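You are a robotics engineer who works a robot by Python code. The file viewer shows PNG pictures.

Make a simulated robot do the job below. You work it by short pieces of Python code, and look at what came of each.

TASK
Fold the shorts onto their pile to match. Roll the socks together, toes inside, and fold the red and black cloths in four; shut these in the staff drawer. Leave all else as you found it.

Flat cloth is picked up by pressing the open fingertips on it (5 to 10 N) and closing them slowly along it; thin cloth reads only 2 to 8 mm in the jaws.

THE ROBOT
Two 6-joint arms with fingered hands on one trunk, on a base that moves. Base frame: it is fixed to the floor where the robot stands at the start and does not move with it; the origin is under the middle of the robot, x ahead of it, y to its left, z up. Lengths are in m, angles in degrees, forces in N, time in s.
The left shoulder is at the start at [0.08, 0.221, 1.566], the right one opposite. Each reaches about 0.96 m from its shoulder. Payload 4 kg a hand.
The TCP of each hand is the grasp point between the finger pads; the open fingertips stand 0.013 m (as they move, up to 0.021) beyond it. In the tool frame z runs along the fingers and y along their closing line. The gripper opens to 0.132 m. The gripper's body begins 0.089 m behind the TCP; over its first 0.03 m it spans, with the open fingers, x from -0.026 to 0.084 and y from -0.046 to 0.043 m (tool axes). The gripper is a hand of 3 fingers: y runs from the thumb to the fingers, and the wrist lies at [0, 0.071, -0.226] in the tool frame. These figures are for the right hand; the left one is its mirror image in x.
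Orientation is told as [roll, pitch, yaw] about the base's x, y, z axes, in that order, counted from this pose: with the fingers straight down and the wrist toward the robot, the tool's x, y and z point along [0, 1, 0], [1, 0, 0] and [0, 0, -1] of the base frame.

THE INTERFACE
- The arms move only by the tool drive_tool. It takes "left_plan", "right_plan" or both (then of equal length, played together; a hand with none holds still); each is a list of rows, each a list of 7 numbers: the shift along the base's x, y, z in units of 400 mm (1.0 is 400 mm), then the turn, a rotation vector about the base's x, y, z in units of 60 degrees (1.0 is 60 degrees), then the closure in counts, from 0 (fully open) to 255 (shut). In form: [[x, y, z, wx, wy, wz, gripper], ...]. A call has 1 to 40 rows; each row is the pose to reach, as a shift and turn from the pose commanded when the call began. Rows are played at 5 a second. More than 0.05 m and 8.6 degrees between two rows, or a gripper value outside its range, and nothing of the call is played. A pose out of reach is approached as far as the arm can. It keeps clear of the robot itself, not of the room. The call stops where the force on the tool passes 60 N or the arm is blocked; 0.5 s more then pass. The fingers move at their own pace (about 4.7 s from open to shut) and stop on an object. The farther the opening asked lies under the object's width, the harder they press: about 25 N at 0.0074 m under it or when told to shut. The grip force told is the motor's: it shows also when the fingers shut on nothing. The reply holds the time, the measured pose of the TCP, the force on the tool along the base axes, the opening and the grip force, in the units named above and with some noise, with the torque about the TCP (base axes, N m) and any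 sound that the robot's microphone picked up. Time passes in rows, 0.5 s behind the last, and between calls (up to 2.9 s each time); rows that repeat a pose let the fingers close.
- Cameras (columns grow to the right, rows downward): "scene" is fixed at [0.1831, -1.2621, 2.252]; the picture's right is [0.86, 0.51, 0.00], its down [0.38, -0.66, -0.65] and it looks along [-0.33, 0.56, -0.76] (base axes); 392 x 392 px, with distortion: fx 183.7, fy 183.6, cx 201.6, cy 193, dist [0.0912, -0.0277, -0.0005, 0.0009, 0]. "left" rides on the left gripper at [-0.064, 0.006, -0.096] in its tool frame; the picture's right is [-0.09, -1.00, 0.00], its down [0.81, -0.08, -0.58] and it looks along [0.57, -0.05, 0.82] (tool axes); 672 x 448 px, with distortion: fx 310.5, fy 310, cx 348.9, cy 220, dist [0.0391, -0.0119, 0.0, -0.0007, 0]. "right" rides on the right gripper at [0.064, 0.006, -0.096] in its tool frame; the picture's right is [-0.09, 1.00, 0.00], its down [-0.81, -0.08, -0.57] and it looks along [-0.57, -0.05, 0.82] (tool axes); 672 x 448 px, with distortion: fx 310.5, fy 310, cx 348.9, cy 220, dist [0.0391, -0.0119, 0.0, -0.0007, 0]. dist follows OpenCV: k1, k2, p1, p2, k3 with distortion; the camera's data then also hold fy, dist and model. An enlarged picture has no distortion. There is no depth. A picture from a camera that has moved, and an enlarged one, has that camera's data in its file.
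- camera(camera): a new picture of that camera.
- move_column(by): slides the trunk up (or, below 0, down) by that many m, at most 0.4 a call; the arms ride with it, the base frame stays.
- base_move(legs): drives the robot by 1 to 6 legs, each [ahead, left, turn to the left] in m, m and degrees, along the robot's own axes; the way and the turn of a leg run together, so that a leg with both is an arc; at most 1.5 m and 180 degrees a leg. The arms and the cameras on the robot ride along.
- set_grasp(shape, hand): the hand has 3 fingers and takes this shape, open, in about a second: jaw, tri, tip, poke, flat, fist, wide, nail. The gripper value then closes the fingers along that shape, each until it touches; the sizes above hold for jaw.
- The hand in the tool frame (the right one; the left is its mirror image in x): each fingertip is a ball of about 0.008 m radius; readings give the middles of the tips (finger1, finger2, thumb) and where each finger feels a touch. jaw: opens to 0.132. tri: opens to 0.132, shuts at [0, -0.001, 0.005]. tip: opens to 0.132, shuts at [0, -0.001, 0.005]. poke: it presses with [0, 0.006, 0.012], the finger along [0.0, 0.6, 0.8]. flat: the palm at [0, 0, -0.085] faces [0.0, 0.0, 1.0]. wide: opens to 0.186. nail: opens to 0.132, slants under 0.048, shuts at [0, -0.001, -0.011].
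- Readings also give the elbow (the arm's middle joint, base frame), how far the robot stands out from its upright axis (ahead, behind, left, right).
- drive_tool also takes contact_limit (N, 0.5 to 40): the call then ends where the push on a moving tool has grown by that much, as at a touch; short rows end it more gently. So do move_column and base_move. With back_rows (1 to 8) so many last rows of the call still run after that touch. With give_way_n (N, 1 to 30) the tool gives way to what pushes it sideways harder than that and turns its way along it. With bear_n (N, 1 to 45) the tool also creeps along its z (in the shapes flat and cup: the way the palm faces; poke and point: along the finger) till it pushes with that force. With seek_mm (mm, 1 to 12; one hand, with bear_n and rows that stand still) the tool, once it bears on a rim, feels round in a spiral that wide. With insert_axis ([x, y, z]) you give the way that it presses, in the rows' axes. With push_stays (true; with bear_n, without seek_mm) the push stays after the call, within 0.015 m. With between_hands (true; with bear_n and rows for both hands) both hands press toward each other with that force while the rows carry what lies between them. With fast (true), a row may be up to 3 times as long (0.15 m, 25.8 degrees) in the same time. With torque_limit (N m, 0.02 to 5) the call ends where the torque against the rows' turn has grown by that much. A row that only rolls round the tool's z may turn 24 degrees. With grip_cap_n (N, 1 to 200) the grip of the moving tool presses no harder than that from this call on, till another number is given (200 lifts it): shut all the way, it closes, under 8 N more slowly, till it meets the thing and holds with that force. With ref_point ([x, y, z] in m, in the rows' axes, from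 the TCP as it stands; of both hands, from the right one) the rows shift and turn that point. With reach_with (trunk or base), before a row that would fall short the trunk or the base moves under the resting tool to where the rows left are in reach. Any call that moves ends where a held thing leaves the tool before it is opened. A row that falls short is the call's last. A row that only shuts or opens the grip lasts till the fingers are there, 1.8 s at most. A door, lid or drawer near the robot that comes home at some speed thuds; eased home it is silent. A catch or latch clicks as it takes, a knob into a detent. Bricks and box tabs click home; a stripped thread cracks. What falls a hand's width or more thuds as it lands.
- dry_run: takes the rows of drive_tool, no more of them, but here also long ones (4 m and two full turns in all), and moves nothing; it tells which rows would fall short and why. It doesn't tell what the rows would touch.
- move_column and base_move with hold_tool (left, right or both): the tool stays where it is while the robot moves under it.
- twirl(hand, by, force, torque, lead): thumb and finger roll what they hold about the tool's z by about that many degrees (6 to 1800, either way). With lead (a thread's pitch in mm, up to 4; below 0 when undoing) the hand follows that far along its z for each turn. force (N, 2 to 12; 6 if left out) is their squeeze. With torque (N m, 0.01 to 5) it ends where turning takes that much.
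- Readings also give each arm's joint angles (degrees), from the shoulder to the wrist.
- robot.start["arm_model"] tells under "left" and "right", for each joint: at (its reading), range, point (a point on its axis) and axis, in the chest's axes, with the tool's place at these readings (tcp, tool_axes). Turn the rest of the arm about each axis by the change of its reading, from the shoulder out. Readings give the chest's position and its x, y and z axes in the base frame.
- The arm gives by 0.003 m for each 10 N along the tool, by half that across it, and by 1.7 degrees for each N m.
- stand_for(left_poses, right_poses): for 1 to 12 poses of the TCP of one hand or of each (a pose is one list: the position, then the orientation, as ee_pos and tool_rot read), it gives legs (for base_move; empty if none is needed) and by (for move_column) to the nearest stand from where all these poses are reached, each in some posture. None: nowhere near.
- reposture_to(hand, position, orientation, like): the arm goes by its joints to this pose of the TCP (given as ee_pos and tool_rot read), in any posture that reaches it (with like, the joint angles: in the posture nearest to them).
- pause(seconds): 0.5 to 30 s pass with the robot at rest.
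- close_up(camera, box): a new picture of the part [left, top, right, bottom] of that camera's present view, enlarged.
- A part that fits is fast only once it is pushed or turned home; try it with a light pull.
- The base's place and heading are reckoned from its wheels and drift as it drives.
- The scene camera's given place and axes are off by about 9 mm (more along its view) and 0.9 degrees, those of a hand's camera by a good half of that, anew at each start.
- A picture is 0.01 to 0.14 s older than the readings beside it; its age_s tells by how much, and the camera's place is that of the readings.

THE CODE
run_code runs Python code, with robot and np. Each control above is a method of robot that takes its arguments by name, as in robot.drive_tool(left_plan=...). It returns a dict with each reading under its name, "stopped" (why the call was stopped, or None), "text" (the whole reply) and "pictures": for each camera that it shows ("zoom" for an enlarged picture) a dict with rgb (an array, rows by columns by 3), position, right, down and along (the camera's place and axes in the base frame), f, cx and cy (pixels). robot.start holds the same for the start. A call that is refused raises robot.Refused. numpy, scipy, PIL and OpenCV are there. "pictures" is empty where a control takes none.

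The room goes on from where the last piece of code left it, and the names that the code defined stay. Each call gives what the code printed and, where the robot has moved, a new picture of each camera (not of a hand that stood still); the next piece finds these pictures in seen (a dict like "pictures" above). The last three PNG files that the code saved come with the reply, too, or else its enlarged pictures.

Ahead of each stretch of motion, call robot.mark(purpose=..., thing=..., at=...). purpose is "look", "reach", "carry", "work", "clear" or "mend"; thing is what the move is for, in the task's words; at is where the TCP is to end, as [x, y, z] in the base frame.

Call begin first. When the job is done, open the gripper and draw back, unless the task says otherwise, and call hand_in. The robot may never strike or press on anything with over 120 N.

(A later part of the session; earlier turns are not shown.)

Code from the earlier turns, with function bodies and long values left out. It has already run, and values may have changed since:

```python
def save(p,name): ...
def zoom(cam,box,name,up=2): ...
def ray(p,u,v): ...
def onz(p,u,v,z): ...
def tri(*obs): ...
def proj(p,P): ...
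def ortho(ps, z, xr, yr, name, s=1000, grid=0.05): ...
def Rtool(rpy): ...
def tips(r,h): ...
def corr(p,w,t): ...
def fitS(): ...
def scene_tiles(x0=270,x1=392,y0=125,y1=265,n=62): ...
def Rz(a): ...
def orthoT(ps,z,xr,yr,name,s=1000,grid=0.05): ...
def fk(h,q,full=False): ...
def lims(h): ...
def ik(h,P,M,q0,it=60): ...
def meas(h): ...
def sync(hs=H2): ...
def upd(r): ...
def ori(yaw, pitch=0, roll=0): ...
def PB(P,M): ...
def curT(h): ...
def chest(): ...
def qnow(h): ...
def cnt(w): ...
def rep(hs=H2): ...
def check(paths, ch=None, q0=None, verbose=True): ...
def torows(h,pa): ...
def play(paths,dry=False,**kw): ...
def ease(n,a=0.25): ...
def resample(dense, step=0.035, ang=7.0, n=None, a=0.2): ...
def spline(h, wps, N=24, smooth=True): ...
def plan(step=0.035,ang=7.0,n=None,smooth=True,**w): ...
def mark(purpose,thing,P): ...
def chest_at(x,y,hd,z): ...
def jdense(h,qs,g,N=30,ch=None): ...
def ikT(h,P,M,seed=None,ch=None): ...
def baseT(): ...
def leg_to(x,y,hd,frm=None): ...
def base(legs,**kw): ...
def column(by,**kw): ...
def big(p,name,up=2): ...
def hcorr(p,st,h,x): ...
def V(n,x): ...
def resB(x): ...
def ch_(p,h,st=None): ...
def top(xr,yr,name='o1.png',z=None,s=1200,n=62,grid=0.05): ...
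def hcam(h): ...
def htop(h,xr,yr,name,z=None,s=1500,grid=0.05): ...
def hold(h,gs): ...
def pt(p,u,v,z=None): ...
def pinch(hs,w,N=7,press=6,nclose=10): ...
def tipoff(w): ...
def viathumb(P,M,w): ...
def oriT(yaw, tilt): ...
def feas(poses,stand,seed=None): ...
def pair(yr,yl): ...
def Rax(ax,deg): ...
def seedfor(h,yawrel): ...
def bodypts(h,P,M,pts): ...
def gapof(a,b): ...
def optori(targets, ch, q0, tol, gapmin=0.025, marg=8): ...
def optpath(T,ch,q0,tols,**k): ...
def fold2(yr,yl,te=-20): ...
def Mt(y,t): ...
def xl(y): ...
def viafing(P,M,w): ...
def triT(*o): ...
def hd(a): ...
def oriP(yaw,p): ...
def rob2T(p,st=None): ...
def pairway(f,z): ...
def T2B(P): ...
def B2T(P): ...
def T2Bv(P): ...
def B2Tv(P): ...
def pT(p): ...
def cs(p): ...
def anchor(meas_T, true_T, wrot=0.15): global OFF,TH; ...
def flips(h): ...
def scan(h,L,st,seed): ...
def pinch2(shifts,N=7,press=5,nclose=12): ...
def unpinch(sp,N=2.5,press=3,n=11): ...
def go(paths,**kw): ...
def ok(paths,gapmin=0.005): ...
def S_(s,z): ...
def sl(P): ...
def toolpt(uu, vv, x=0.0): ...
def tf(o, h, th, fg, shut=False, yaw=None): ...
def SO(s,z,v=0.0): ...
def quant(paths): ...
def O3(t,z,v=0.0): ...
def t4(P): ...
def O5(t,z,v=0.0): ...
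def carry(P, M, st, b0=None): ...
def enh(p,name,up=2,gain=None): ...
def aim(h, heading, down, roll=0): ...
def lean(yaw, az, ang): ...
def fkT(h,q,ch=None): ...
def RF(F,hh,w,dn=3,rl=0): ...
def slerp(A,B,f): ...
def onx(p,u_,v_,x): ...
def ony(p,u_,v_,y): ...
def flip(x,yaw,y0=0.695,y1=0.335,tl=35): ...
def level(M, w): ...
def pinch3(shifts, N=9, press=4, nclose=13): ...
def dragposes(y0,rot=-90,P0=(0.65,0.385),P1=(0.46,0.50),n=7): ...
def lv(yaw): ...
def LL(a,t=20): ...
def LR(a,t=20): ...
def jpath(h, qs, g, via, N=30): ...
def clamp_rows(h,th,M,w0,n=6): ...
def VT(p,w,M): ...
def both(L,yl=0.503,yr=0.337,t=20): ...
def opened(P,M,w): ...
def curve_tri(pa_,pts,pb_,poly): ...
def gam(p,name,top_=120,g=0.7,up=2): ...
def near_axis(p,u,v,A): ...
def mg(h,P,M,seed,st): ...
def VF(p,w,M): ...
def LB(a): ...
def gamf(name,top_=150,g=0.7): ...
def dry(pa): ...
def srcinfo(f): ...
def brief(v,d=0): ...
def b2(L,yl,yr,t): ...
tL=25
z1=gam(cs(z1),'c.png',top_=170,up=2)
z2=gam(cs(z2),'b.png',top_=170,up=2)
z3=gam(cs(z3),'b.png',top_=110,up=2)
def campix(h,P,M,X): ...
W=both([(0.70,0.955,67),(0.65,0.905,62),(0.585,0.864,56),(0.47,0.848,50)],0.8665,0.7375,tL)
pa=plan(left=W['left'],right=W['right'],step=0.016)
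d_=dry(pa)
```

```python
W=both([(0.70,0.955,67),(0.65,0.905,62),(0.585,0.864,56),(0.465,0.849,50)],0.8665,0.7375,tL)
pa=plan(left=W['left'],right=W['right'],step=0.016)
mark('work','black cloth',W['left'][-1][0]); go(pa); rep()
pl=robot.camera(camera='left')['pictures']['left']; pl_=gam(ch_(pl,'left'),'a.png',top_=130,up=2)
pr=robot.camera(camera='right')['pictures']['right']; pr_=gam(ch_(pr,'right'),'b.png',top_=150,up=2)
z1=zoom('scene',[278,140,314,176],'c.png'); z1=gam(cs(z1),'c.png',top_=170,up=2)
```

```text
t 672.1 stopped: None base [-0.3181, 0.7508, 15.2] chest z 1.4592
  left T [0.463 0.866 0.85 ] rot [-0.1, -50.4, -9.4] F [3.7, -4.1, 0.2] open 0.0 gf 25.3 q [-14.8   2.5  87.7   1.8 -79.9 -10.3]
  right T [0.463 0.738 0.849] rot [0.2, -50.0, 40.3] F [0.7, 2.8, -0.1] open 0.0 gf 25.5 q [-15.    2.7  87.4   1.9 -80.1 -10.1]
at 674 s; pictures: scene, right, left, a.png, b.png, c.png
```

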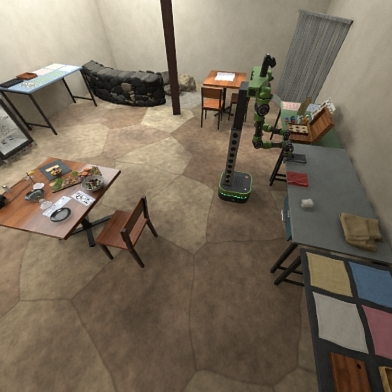

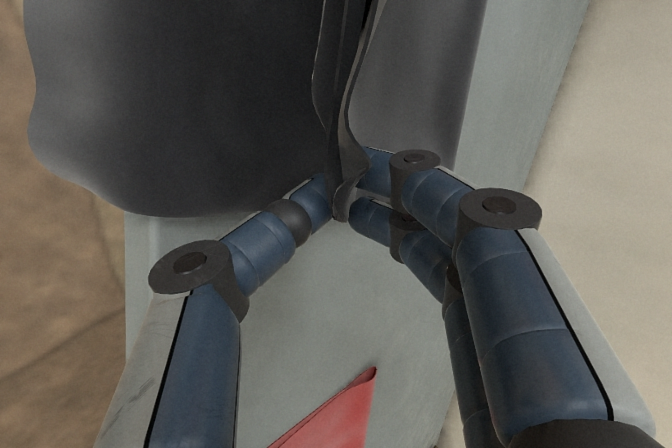

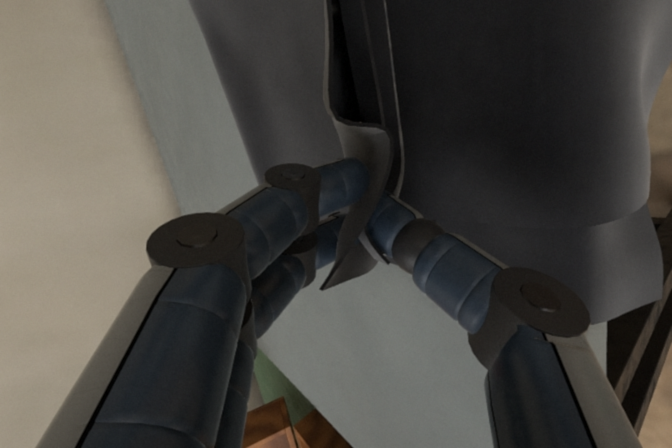

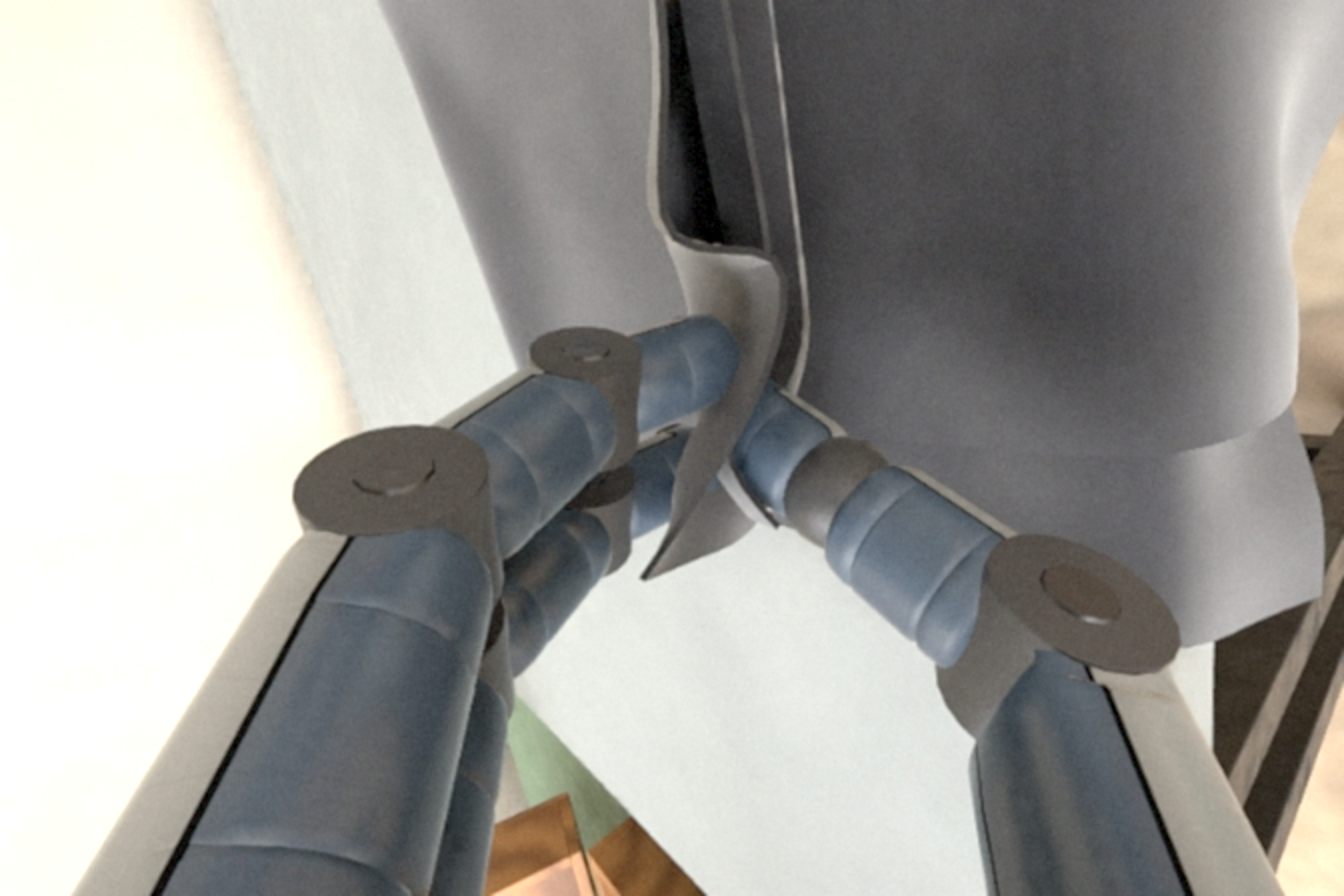

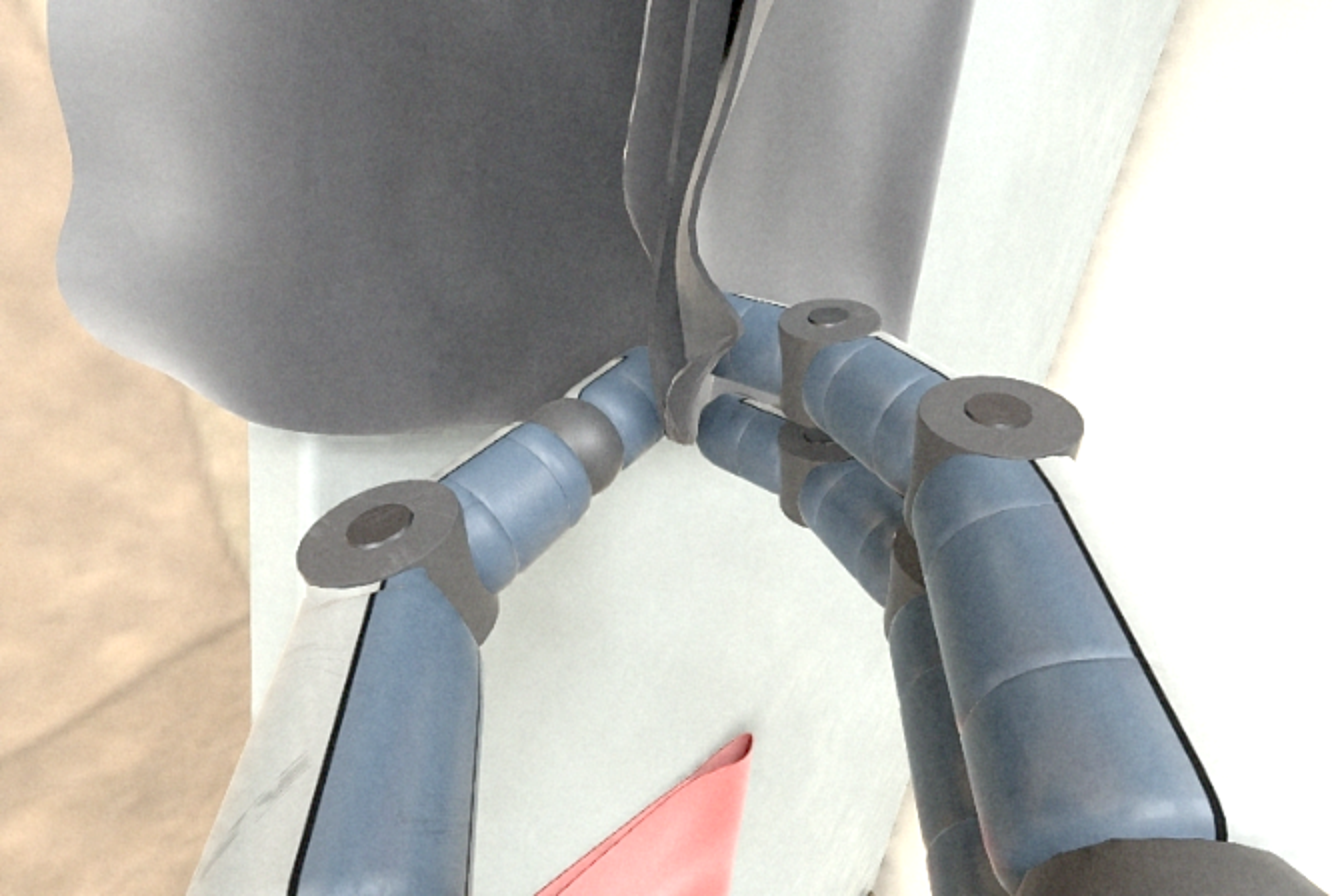

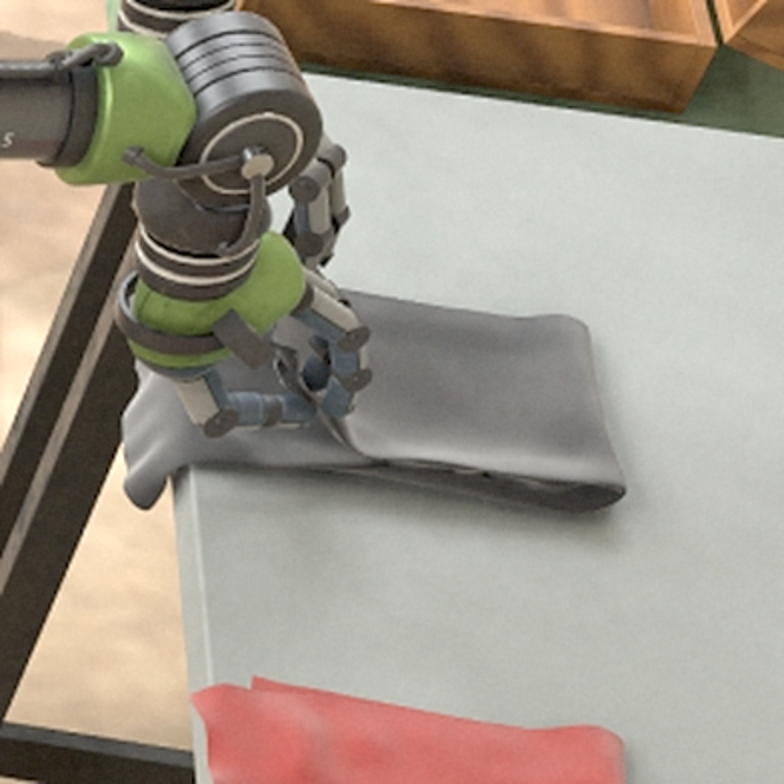

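```python
for nm,(u,v,z) in dict(L2a=(1180,452,0.807),L2b=(1000,452,0.806),L2c=(880,445,0.806),L2corner=(1295,405,0.795),L1a=(1185,645,0.803),L1corner=(1318,598,0.793),L1far=(760,520,0.803),edge=(1213,700,0.773),hem=(1290,230,0.795),hem2=(1340,120,0.795)).items():
    print(nm,pt(pl_,u,v,z))
print('L1c',triT((pl_,1318,598),(z2,237,180)))
for nm,(u,v,z) in dict(fold=(300,432,0.806),fold2=(450,425,0.81),corner=(70,310,0.785),hem=(50,50,0.79)).items():
    print(nm,pt(pr_,u,v,z))
print([pt(z1,u,v,z) for u,v,z in [(620,490,0.812),(585,320,0.815),(400,298,0.81),(400,462,0.815)]])
zl=zoom('left',[500,130,672,350],'a.png'); gam(zl,'a.png',top_=110,up=1)
```

```text
L2a [0.408 0.878 0.807]
L2b [0.435 0.881 0.806]
L2c [0.462 0.883 0.806]
L2corner [0.398 0.873 0.795]
L1a [0.407 0.913 0.803]
L1corner [0.394 0.905 0.793]
L1far [0.51  0.913 0.803]
edge [0.41  0.945 0.773]
hem [0.399 0.849 0.795]
hem2 [0.396 0.836 0.795]
L1c (array([0.395, 0.912, 0.78 ]), [0.0006, 0.0006])
fold [0.408 0.721 0.806]
fold2 [0.433 0.721 0.81 ]
corner [0.385 0.736 0.785]
hem [0.385 0.771 0.79 ]
[array([0.641, 0.746, 0.812]), array([0.638, 0.898, 0.815]), array([0.539, 0.901, 0.81 ]), array([0.524, 0.737, 0.815])]
at 677 s; pictures: a.png
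```

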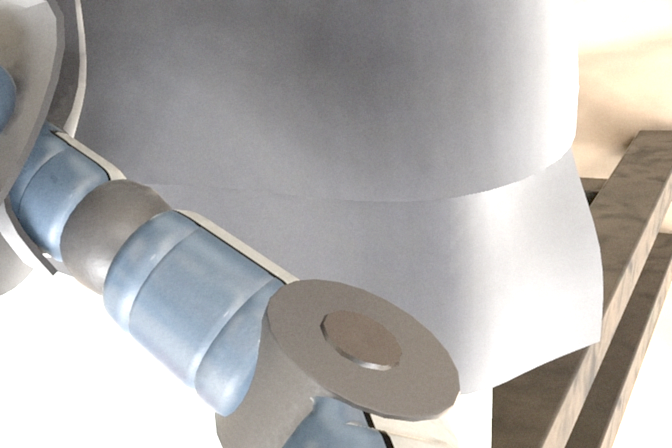

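```python
W=both([(0.43,0.838,55),(0.403,0.826,60)],0.857,0.729,tL)
W['left'][0]=([0.43,0.861,0.838],LL(55,tL),None); W['right'][0]=([0.43,0.733,0.838],LR(55,tL),None)
pa=plan(left=W['left'],right=W['right'],step=0.012); check(pa); d_=dry(pa); print(d_)
assert d_
mark('work','black cloth',W['left'][-1][0]); go(pa); rep()
pl=robot.camera(camera='left')['pictures']['left']; pl_=gam(ch_(pl,'left'),'a.png',top_=130,up=2)
pr=robot.camera(camera='right')['pictures']['right']; pr_=gam(ch_(pr,'right'),'b.png',top_=150,up=2)
z1=zoom('scene',[276,142,310,176],'c.png'); z1=gam(cs(z1),'c.png',top_=170,up=2)
```

```text
left n 7 maxerr 0.0001 bad [] margin [ 89.  57.  56. 161.  36. 162.] maxdq 3 wall 0.477 low 0.789 qend [-18.  -9.  91.   3. -63.  -8.]
right n 7 maxerr 0.0001 bad [] margin [ 92.  56.  55. 160.  36. 161.] maxdq 3 wall 0.477 low 0.789 qend [-15. -10.  92.   4. -63. -11.]
 arm gap 0.034
True
t 681.9 stopped: None base [-0.3181, 0.7508, 15.2] chest z 1.4592
  left T [0.403 0.857 0.826] rot [-0.3, -60.1, -9.2] F [3.6, -2.8, 0.3] open 0.0 gf 24.8 q [-18.2  -9.5  91.9   2.7 -62.4  -7.5]
  right T [0.403 0.729 0.826] rot [-0.2, -59.8, 40.4] F [0.3, 1.4, 0.3] open 0.0 gf 24.8 q [-15.5 -10.1  92.6   3.4 -62.9 -10.3]
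at 683 s; pictures: scene, right, left, a.png, b.png, c.png
```

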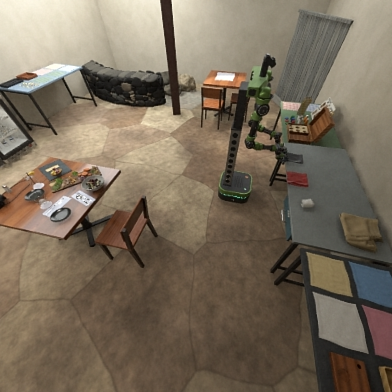

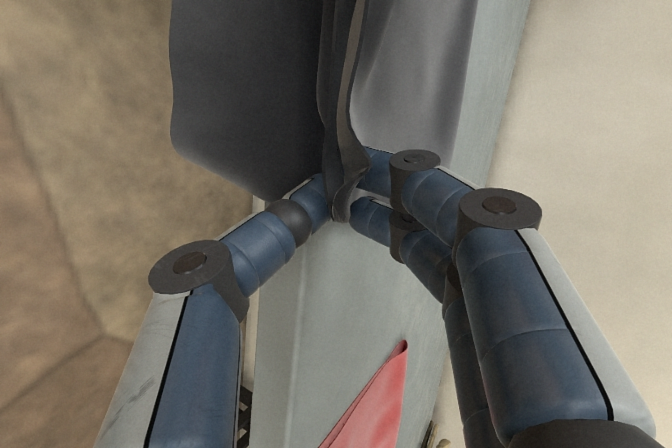

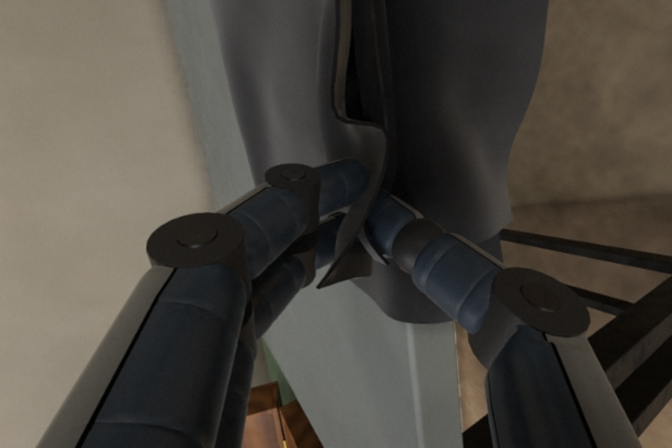

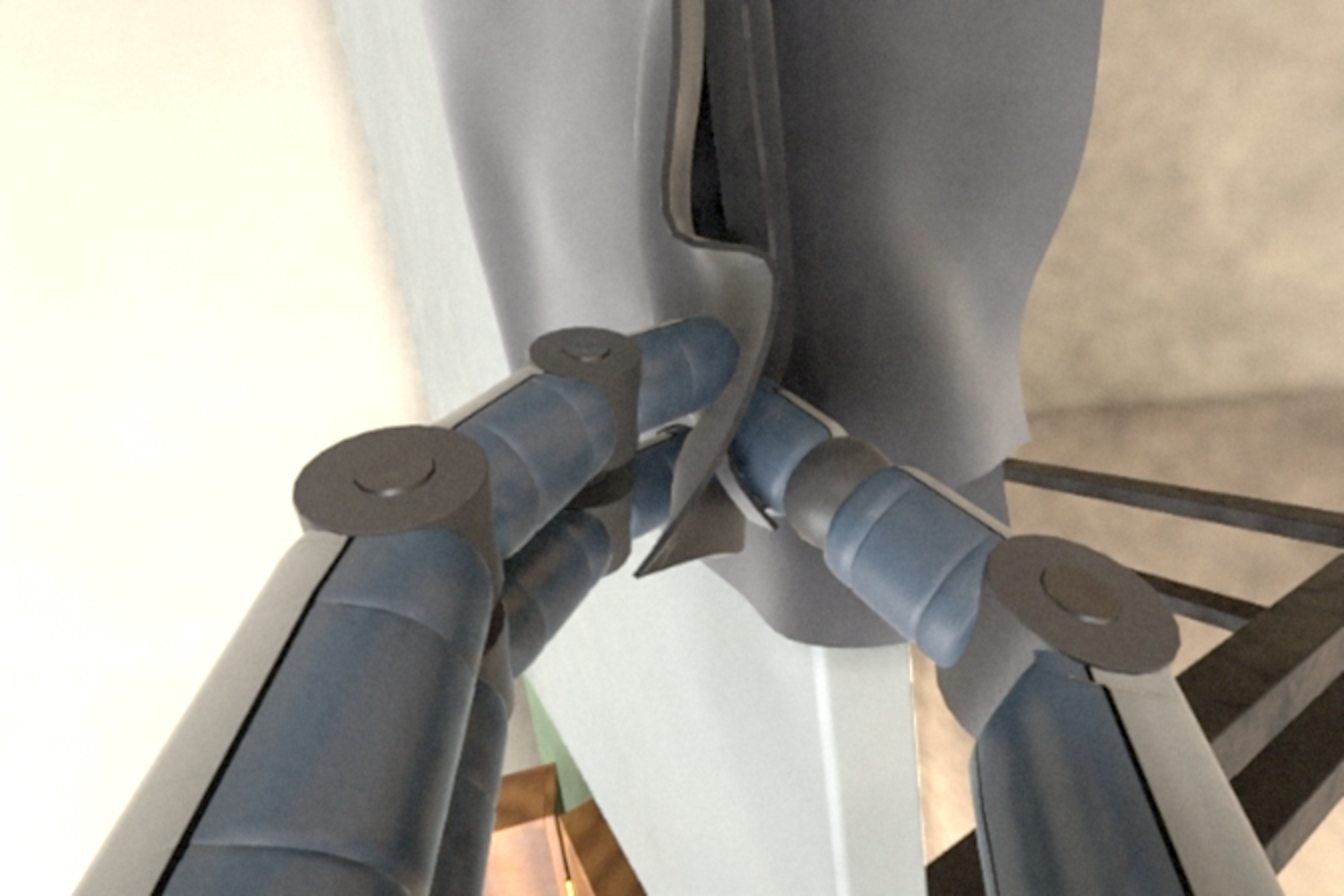

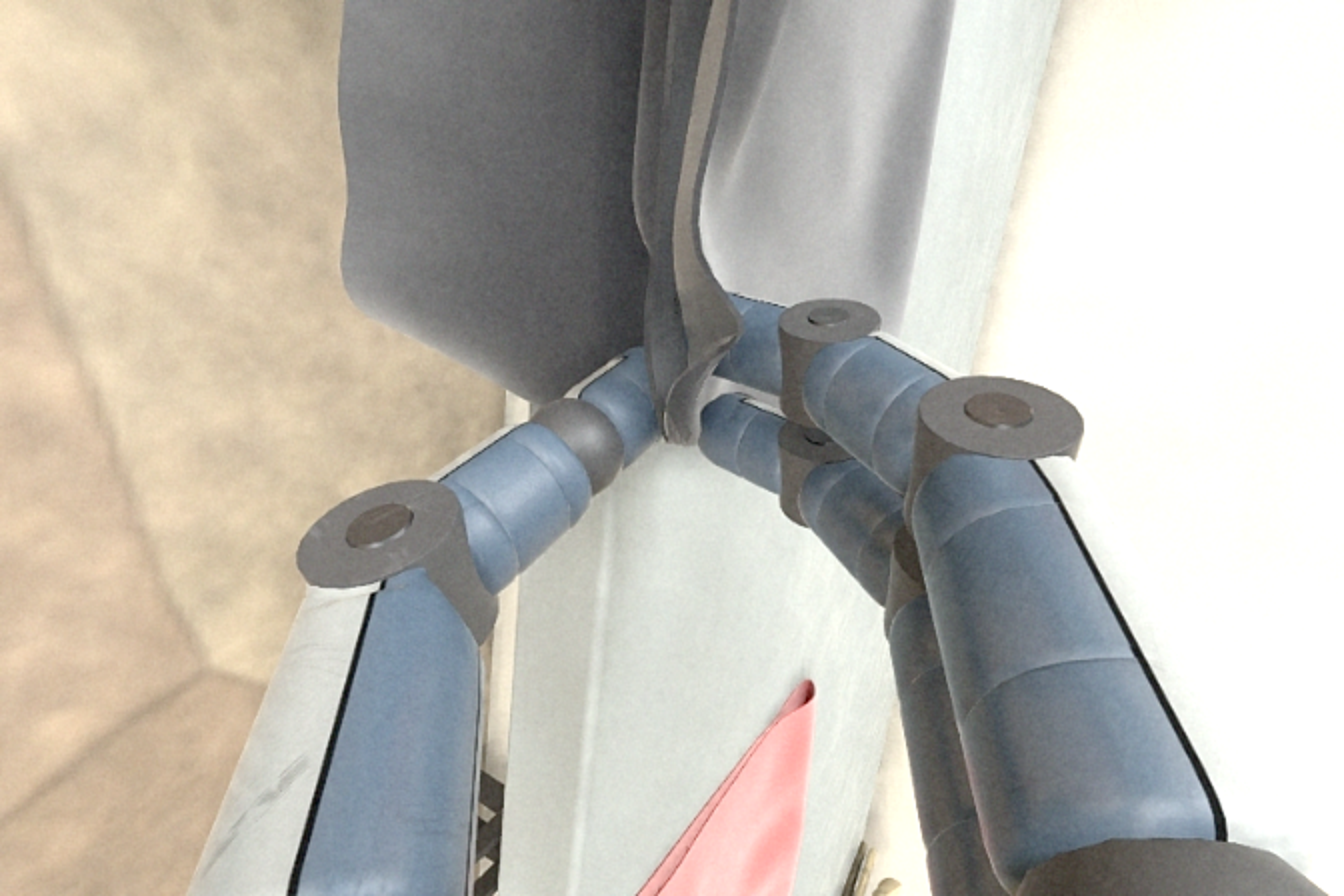

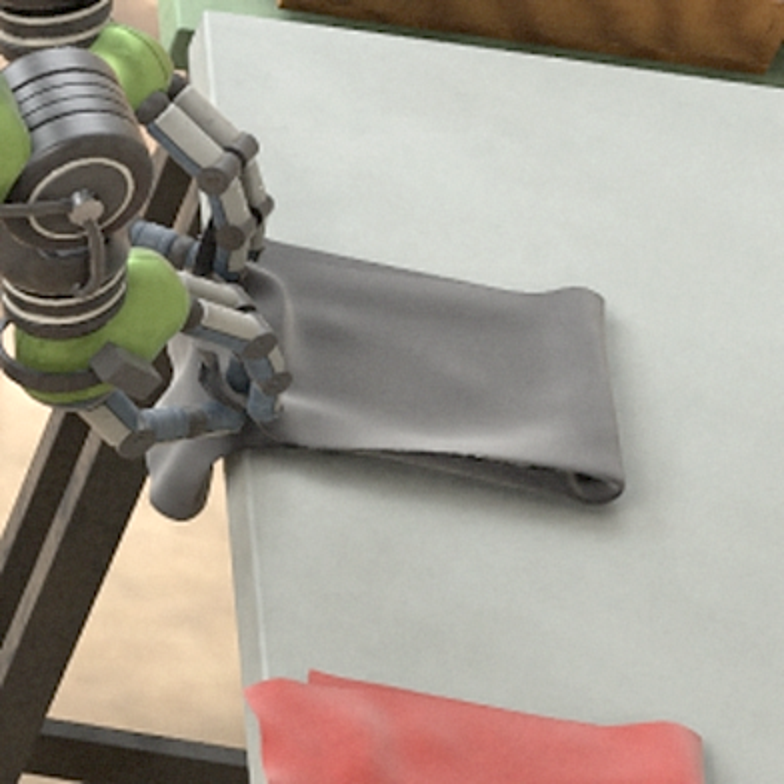

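```python
print('foldc',ony(z1,178,520,0.722),ony(z1,150,470,0.735), triT((pr_,350,295),(z1,152,490)))
print('fold2',[pt(z1,u,v,z) for u,v,z in [(622,490,0.812),(603,295,0.815)]])
for nm,(u,v) in dict(L2c=(1030,438),hem=(1020,350),hem2=(1090,130),hem3=(1103,0),L1=(1008,520)).items():
    print(nm,[onx(pl_,u,v,x) for x in (0.38,0.39,0.40)])
for nm,(u,v) in dict(c=(350,295),hem=(340,100),f=(500,385)).items():
    print(nm,[onx(pr_,u,v,x) for x in (0.375,0.385,0.395,0.405)])
print(onx(pl_,820,650,0.414),onx(pl_,910,660,0.413))
```

```text
foldc [0.399 0.722 0.75 ] [0.379 0.735 0.77 ] (array([0.381, 0.737, 0.753]), [0.0038, 0.0038])
fold2 [array([0.601, 0.721, 0.812]), array([0.607, 0.888, 0.815])]
L2c [array([0.38 , 0.867, 0.771]), array([0.39 , 0.872, 0.756]), array([0.4  , 0.877, 0.74 ])]
hem [array([0.38 , 0.85 , 0.774]), array([0.39 , 0.853, 0.759]), array([0.4  , 0.855, 0.744])]
hem2 [array([0.38 , 0.814, 0.754]), array([0.39 , 0.811, 0.737]), array([0.4  , 0.808, 0.719])]
hem3 [array([0.38 , 0.793, 0.752]), array([0.39 , 0.787, 0.734]), array([0.4  , 0.782, 0.716])]
L1 [array([0.38 , 0.882, 0.777]), array([0.39 , 0.889, 0.763]), array([0.4  , 0.896, 0.749])]
c [array([0.375, 0.737, 0.756]), array([0.385, 0.736, 0.74 ]), array([0.395, 0.735, 0.724]), array([0.405, 0.733, 0.708])]
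hem [array([0.375, 0.773, 0.754]), array([0.385, 0.777, 0.738]), array([0.395, 0.78 , 0.721]), array([0.405, 0.783, 0.705])]
f [array([0.375, 0.727, 0.799]), array([0.385, 0.724, 0.789]), array([0.395, 0.721, 0.778]), array([0.405, 0.719, 0.767])]
[0.414 0.918 0.798] [0.413 0.932 0.77 ]
at 683 s; pictures: none, as the robot has not moved
```

```python
wl=[];wr=[]
for x,z,a,dy in [(0.46,0.865,60,-0.006),(0.54,0.93,62,0.0),(0.61,0.982,66,0.003),(0.68,0.99,69,0.003),(0.747,0.974,70,0.003)]:
    wl.append(([x,0.8665+dy,z],LL(a,tL),None)); wr.append(([x,0.738+dy,z],LR(a,tL),None))
pa=plan(left=wl,right=wr,step=0.02); check(pa); d_=dry(pa); print(d_)
assert d_
mark('mend','black cloth',wl[-1][0]); go(pa); rep()
z1=zoom('scene',[278,128,326,176],'c.png'); z1=gam(cs(z1),'c.png',top_=170,up=2)
z2=zoom('scene',[276,148,300,172],'b.png'); z2=gam(cs(z2),'b.png',top_=170,up=2)
```

```text
left n 24 maxerr 0.0000 bad [] margin [ 89.  58.  31. 152.  38. 148.] maxdq 7 wall 0.763 low 0.793 qend [ -7.  45.  33.  12. -50. -24.]
right n 24 maxerr 0.0001 bad [] margin [ 92.  57.  31. 153.  39. 150.] maxdq 7 wall 0.763 low 0.793 qend [ -8.  46.  33.  11. -50. -22.]
 arm gap 0.042
True
t 692.5 stopped: None base [-0.3181, 0.7508, 15.2] chest z 1.4592
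  left T [0.746 0.87  0.974] rot [0.2, -69.9, -9.6] F [3.7, -1.7, -0.2] open 0.0 gf 25.2 q [ -6.9  42.7  38.5  11.1 -52.8 -22.5]
  right T [0.746 0.741 0.974] rot [0.0, -70.1, 40.4] F [0.2, 1.3, 0.1] open 0.0 gf 25.2 q [ -7.6  42.8  38.3  10.8 -52.5 -21.8]
at 693 s; pictures: scene, right, left, c.png, b.png
```

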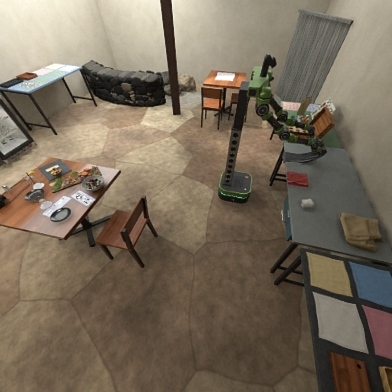

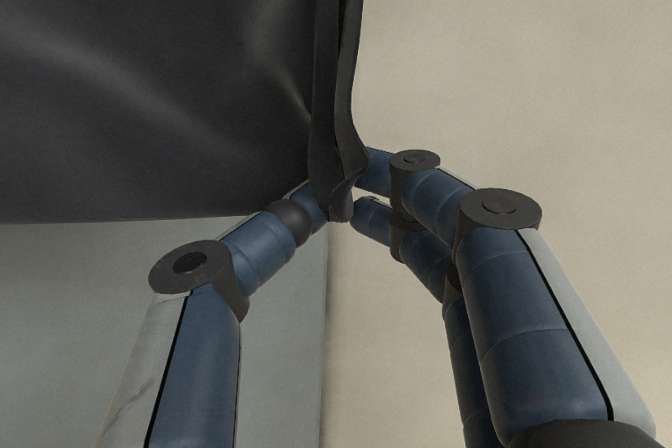

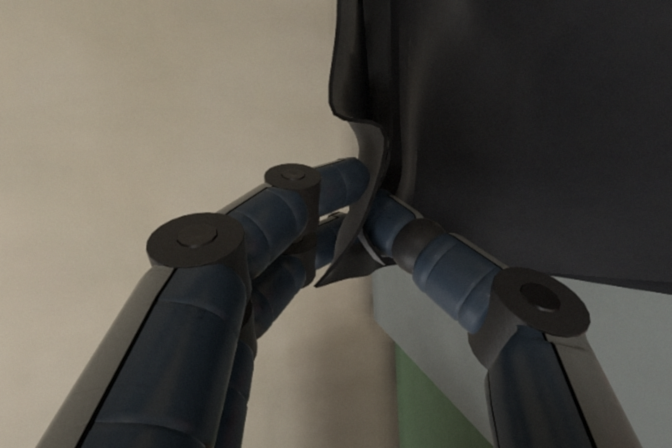

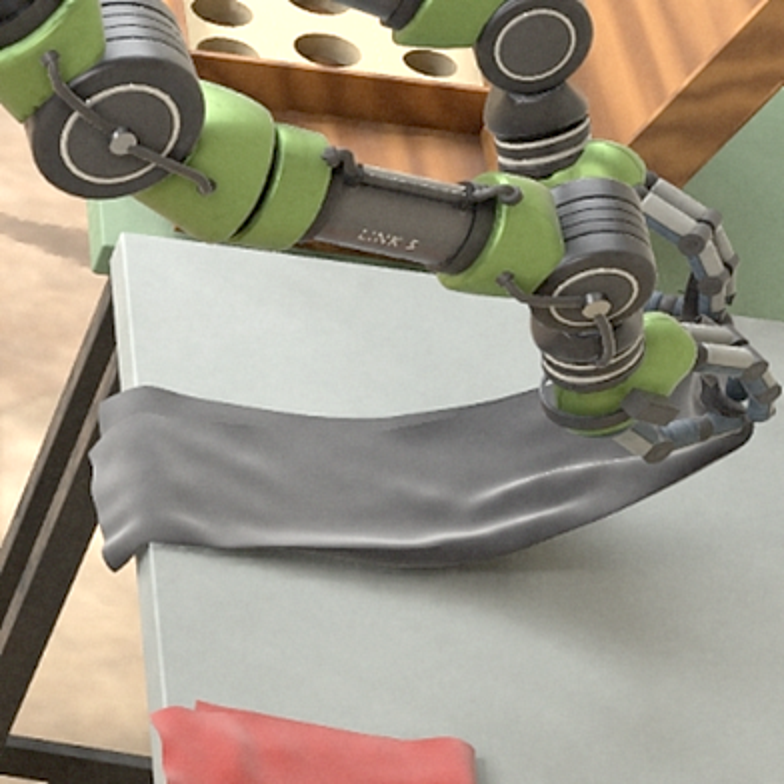

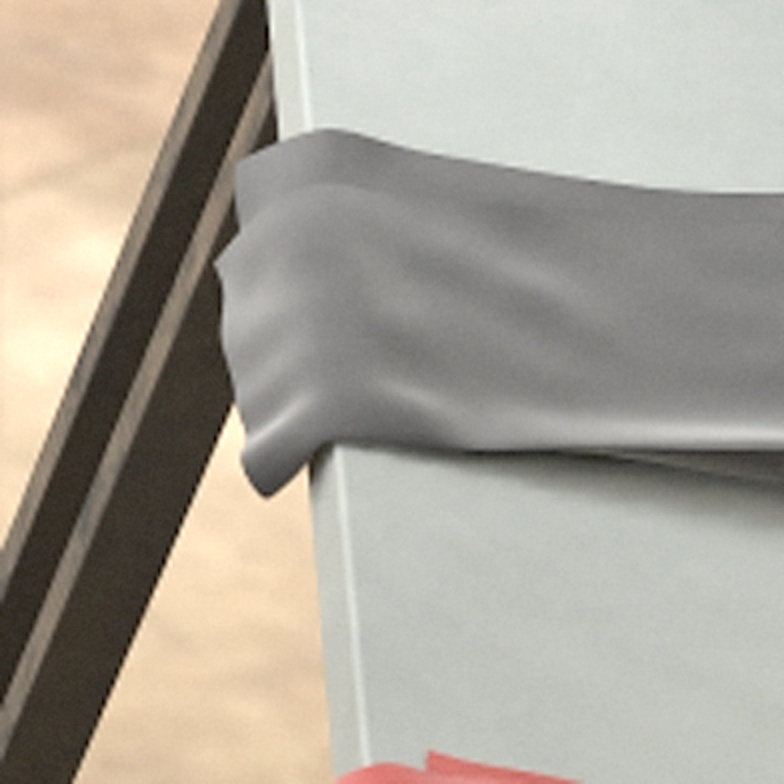

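```python
wl=[];wr=[]
for x,z,a,dy in [(0.757,0.982,70,0.003),(0.70,0.965,67,0.004),(0.62,0.942,62,0.005),(0.535,0.922,57,0.005)]:
    wl.append(([x,0.8665+dy,z],LL(a,tL),None)); wr.append(([x,0.738+dy,z],LR(a,tL),None))
p1=plan(left=wl[:1],right=wr[:1],step=0.006); check(p1); assert dry(p1)
mark('work','black cloth',wl[-1][0]); go(p1)
pa=plan(left=wl[1:],right=wr[1:],step=0.016); check(pa); go(pa); rep()
z1=zoom('scene',[276,140,314,178],'c.png'); z1=gam(cs(z1),'c.png',top_=170,up=2)
```

```text
left n 3 maxerr 0.0000 bad [] margin [100.  77.  30. 152.  64. 148.] maxdq 2 wall 0.773 low 0.929 qend [ -7.  47.  32.  12. -50. -24.]
right n 3 maxerr 0.0000 bad [] margin [ 99.  77.  29. 153.  64. 149.] maxdq 2 wall 0.773 low 0.929 qend [ -7.  47.  31.  11. -50. -23.]
 arm gap 0.049
left n 18 maxerr 0.0001 bad [] margin [ 96.  76.  33. 153.  34. 149.] maxdq 5 wall 0.768 low 0.888 qend [-11.  10.  88.   4. -81. -14.]
right n 18 maxerr 0.0001 bad [] margin [ 94.  76.  33. 153.  34. 150.] maxdq 5 wall 0.768 low 0.888 qend [-13.  10.  88.   3. -81. -12.]
 arm gap 0.040
t 701.6 stopped: None base [-0.3181, 0.7508, 15.2] chest z 1.4592
  left T [0.534 0.871 0.923] rot [-0.4, -57.1, -9.1] F [4.0, -3.0, 0.0] open 0.0 gf 24.9 q [-11.3   9.2  89.    4.2 -81.4 -13.6]
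  right T [0.534 0.743 0.922] rot [0.3, -57.1, 40.0] F [0.9, 2.0, -0.4] open 0.0 gf 25.2 q [-12.8   9.5  88.5   3.7 -81.2 -11.9]
at 702 s; pictures: scene, right, left, c.png
```

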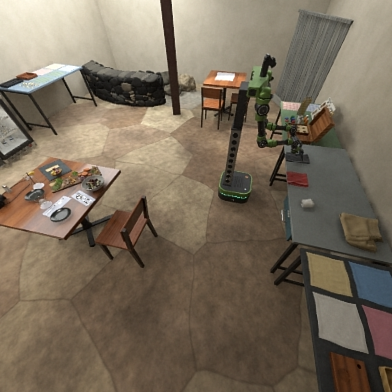

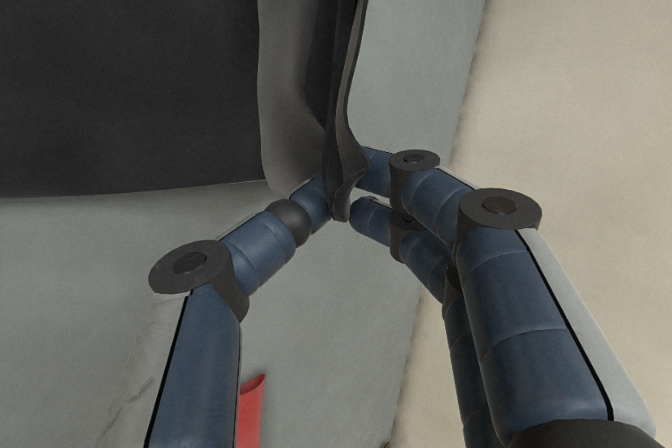

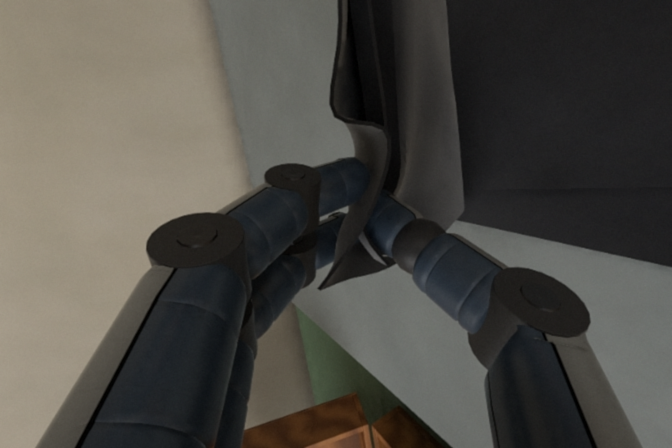

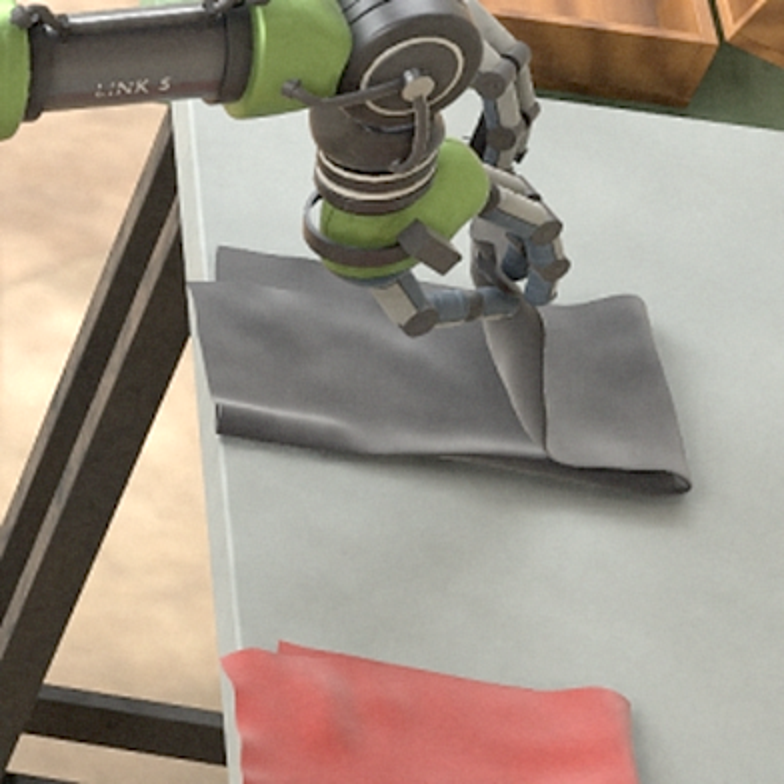

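```python
for nm,(u,v,z) in dict(L1c=(217,246,0.803),L2c=(188,283,0.808),foldc=(218,433,0.803),foldctop=(218,404,0.822),f2near=(690,485,0.808),f2far=(645,300,0.812),crease=(548,458,0.812),foldmid=(400,455,0.803)).items():
    print(nm,pt(z1,u,v,z))
pl=robot.camera(camera='left')['pictures']['left']; pl_=gam(ch_(pl,'left'),'a.png',top_=110,up=1)
pr=robot.camera(camera='right')['pictures']['right']; pr_=gam(ch_(pr,'right'),'b.png',top_=130,up=1)
print([pt(pl_,u,v,0.804) for u,v in [(465,222),(560,242),(671,265),(470,190),(600,190)]])
print([pt(pr_,u,v,0.808) for u,v in [(0,198),(130,192),(260,181)]])
top((0.38,0.72),(0.66,0.98),'c.png',s=2000); gamf('c.png')
```

```text
L1c [0.423 0.92  0.803]
L2c [0.402 0.869 0.808]
foldc [0.415 0.73  0.803]
foldctop [0.408 0.732 0.822]
f2near [0.677 0.741 0.808]
f2far [0.671 0.913 0.812]
crease [0.597 0.741 0.812]
foldmid [0.518 0.735 0.803]
[array([0.582, 0.911, 0.804]), array([0.522, 0.914, 0.804]), array([0.48 , 0.916, 0.804]), array([0.577, 0.888, 0.804]), array([0.506, 0.884, 0.804])]
[array([0.462, 0.722, 0.808]), array([0.506, 0.722, 0.808]), array([0.591, 0.726, 0.808])]
at 702 s; pictures: a.png, b.png, c.png
```

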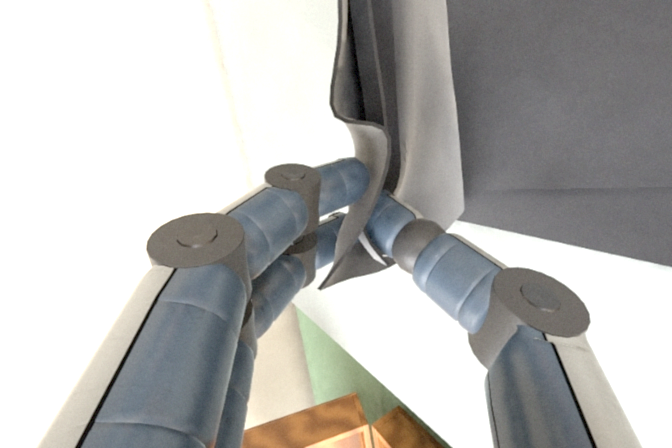

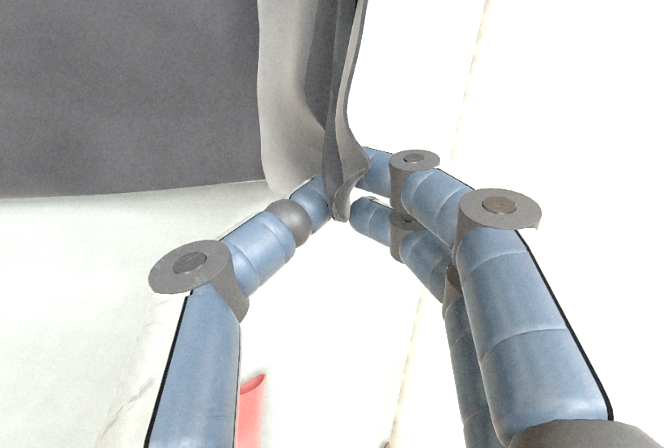

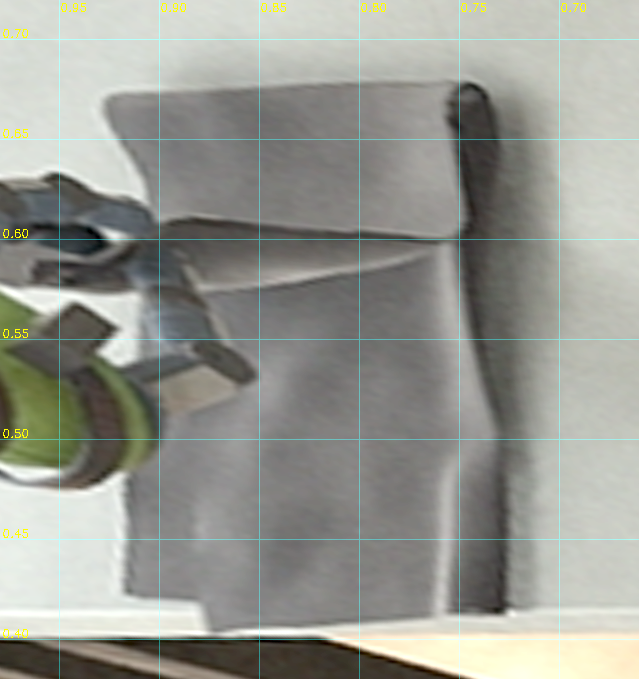

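```python
wl=[];wr=[]
for x,z,a,yl_ in [(0.485,0.903,56,0.868),(0.437,0.868,56,0.863)]:
    wl.append(([x,yl_,z],LL(a,tL),None)); wr.append(([x+0.003,yl_-0.1285,z],LR(a,tL),None))
pa=plan(left=wl,right=wr,step=0.013); check(pa)
mark('work','black cloth',wl[-1][0]); go(pa); rep()
z1=zoom('scene',[276,140,314,178],'c.png'); z1=gam(cs(z1),'c.png',top_=170,up=2)
pl=robot.camera(camera='left')['pictures']['left']; pl_=gam(ch_(pl,'left'),'a.png',top_=130,up=2)
pr=robot.camera(camera='right')['pictures']['right']; pr_=gam(ch_(pr,'right'),'b.png',top_=150,up=1)
```

```text
left n 11 maxerr 0.0000 bad [] margin [ 91.  62.  52. 160.  34. 158.] maxdq 2 wall 0.545 low 0.836 qend [-16.  -4.  95.   3. -76. -10.]
right n 11 maxerr 0.0000 bad [] margin [ 92.  62.  52. 161.  34. 160.] maxdq 1 wall 0.546 low 0.836 qend [-15.  -4.  95.   3. -76. -10.]
 arm gap 0.039
t 704.3 stopped: None base [-0.3181, 0.7508, 15.2] chest z 1.4592
  left T [0.436 0.863 0.869] rot [-0.1, -55.9, -9.3] F [3.8, -2.8, 0.9] open 0.0 gf 25.3 q [-16.   -4.4  96.    2.5 -75.8  -9.2]
  right T [0.438 0.734 0.869] rot [-0.2, -56.0, 40.4] F [0.7, 2.4, 0.4] open 0.0 gf 24.7 q [-15.2  -4.3  95.9   2.6 -75.7  -9.8]
at 706 s; pictures: scene, right, left, c.png, a.png, b.png
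```

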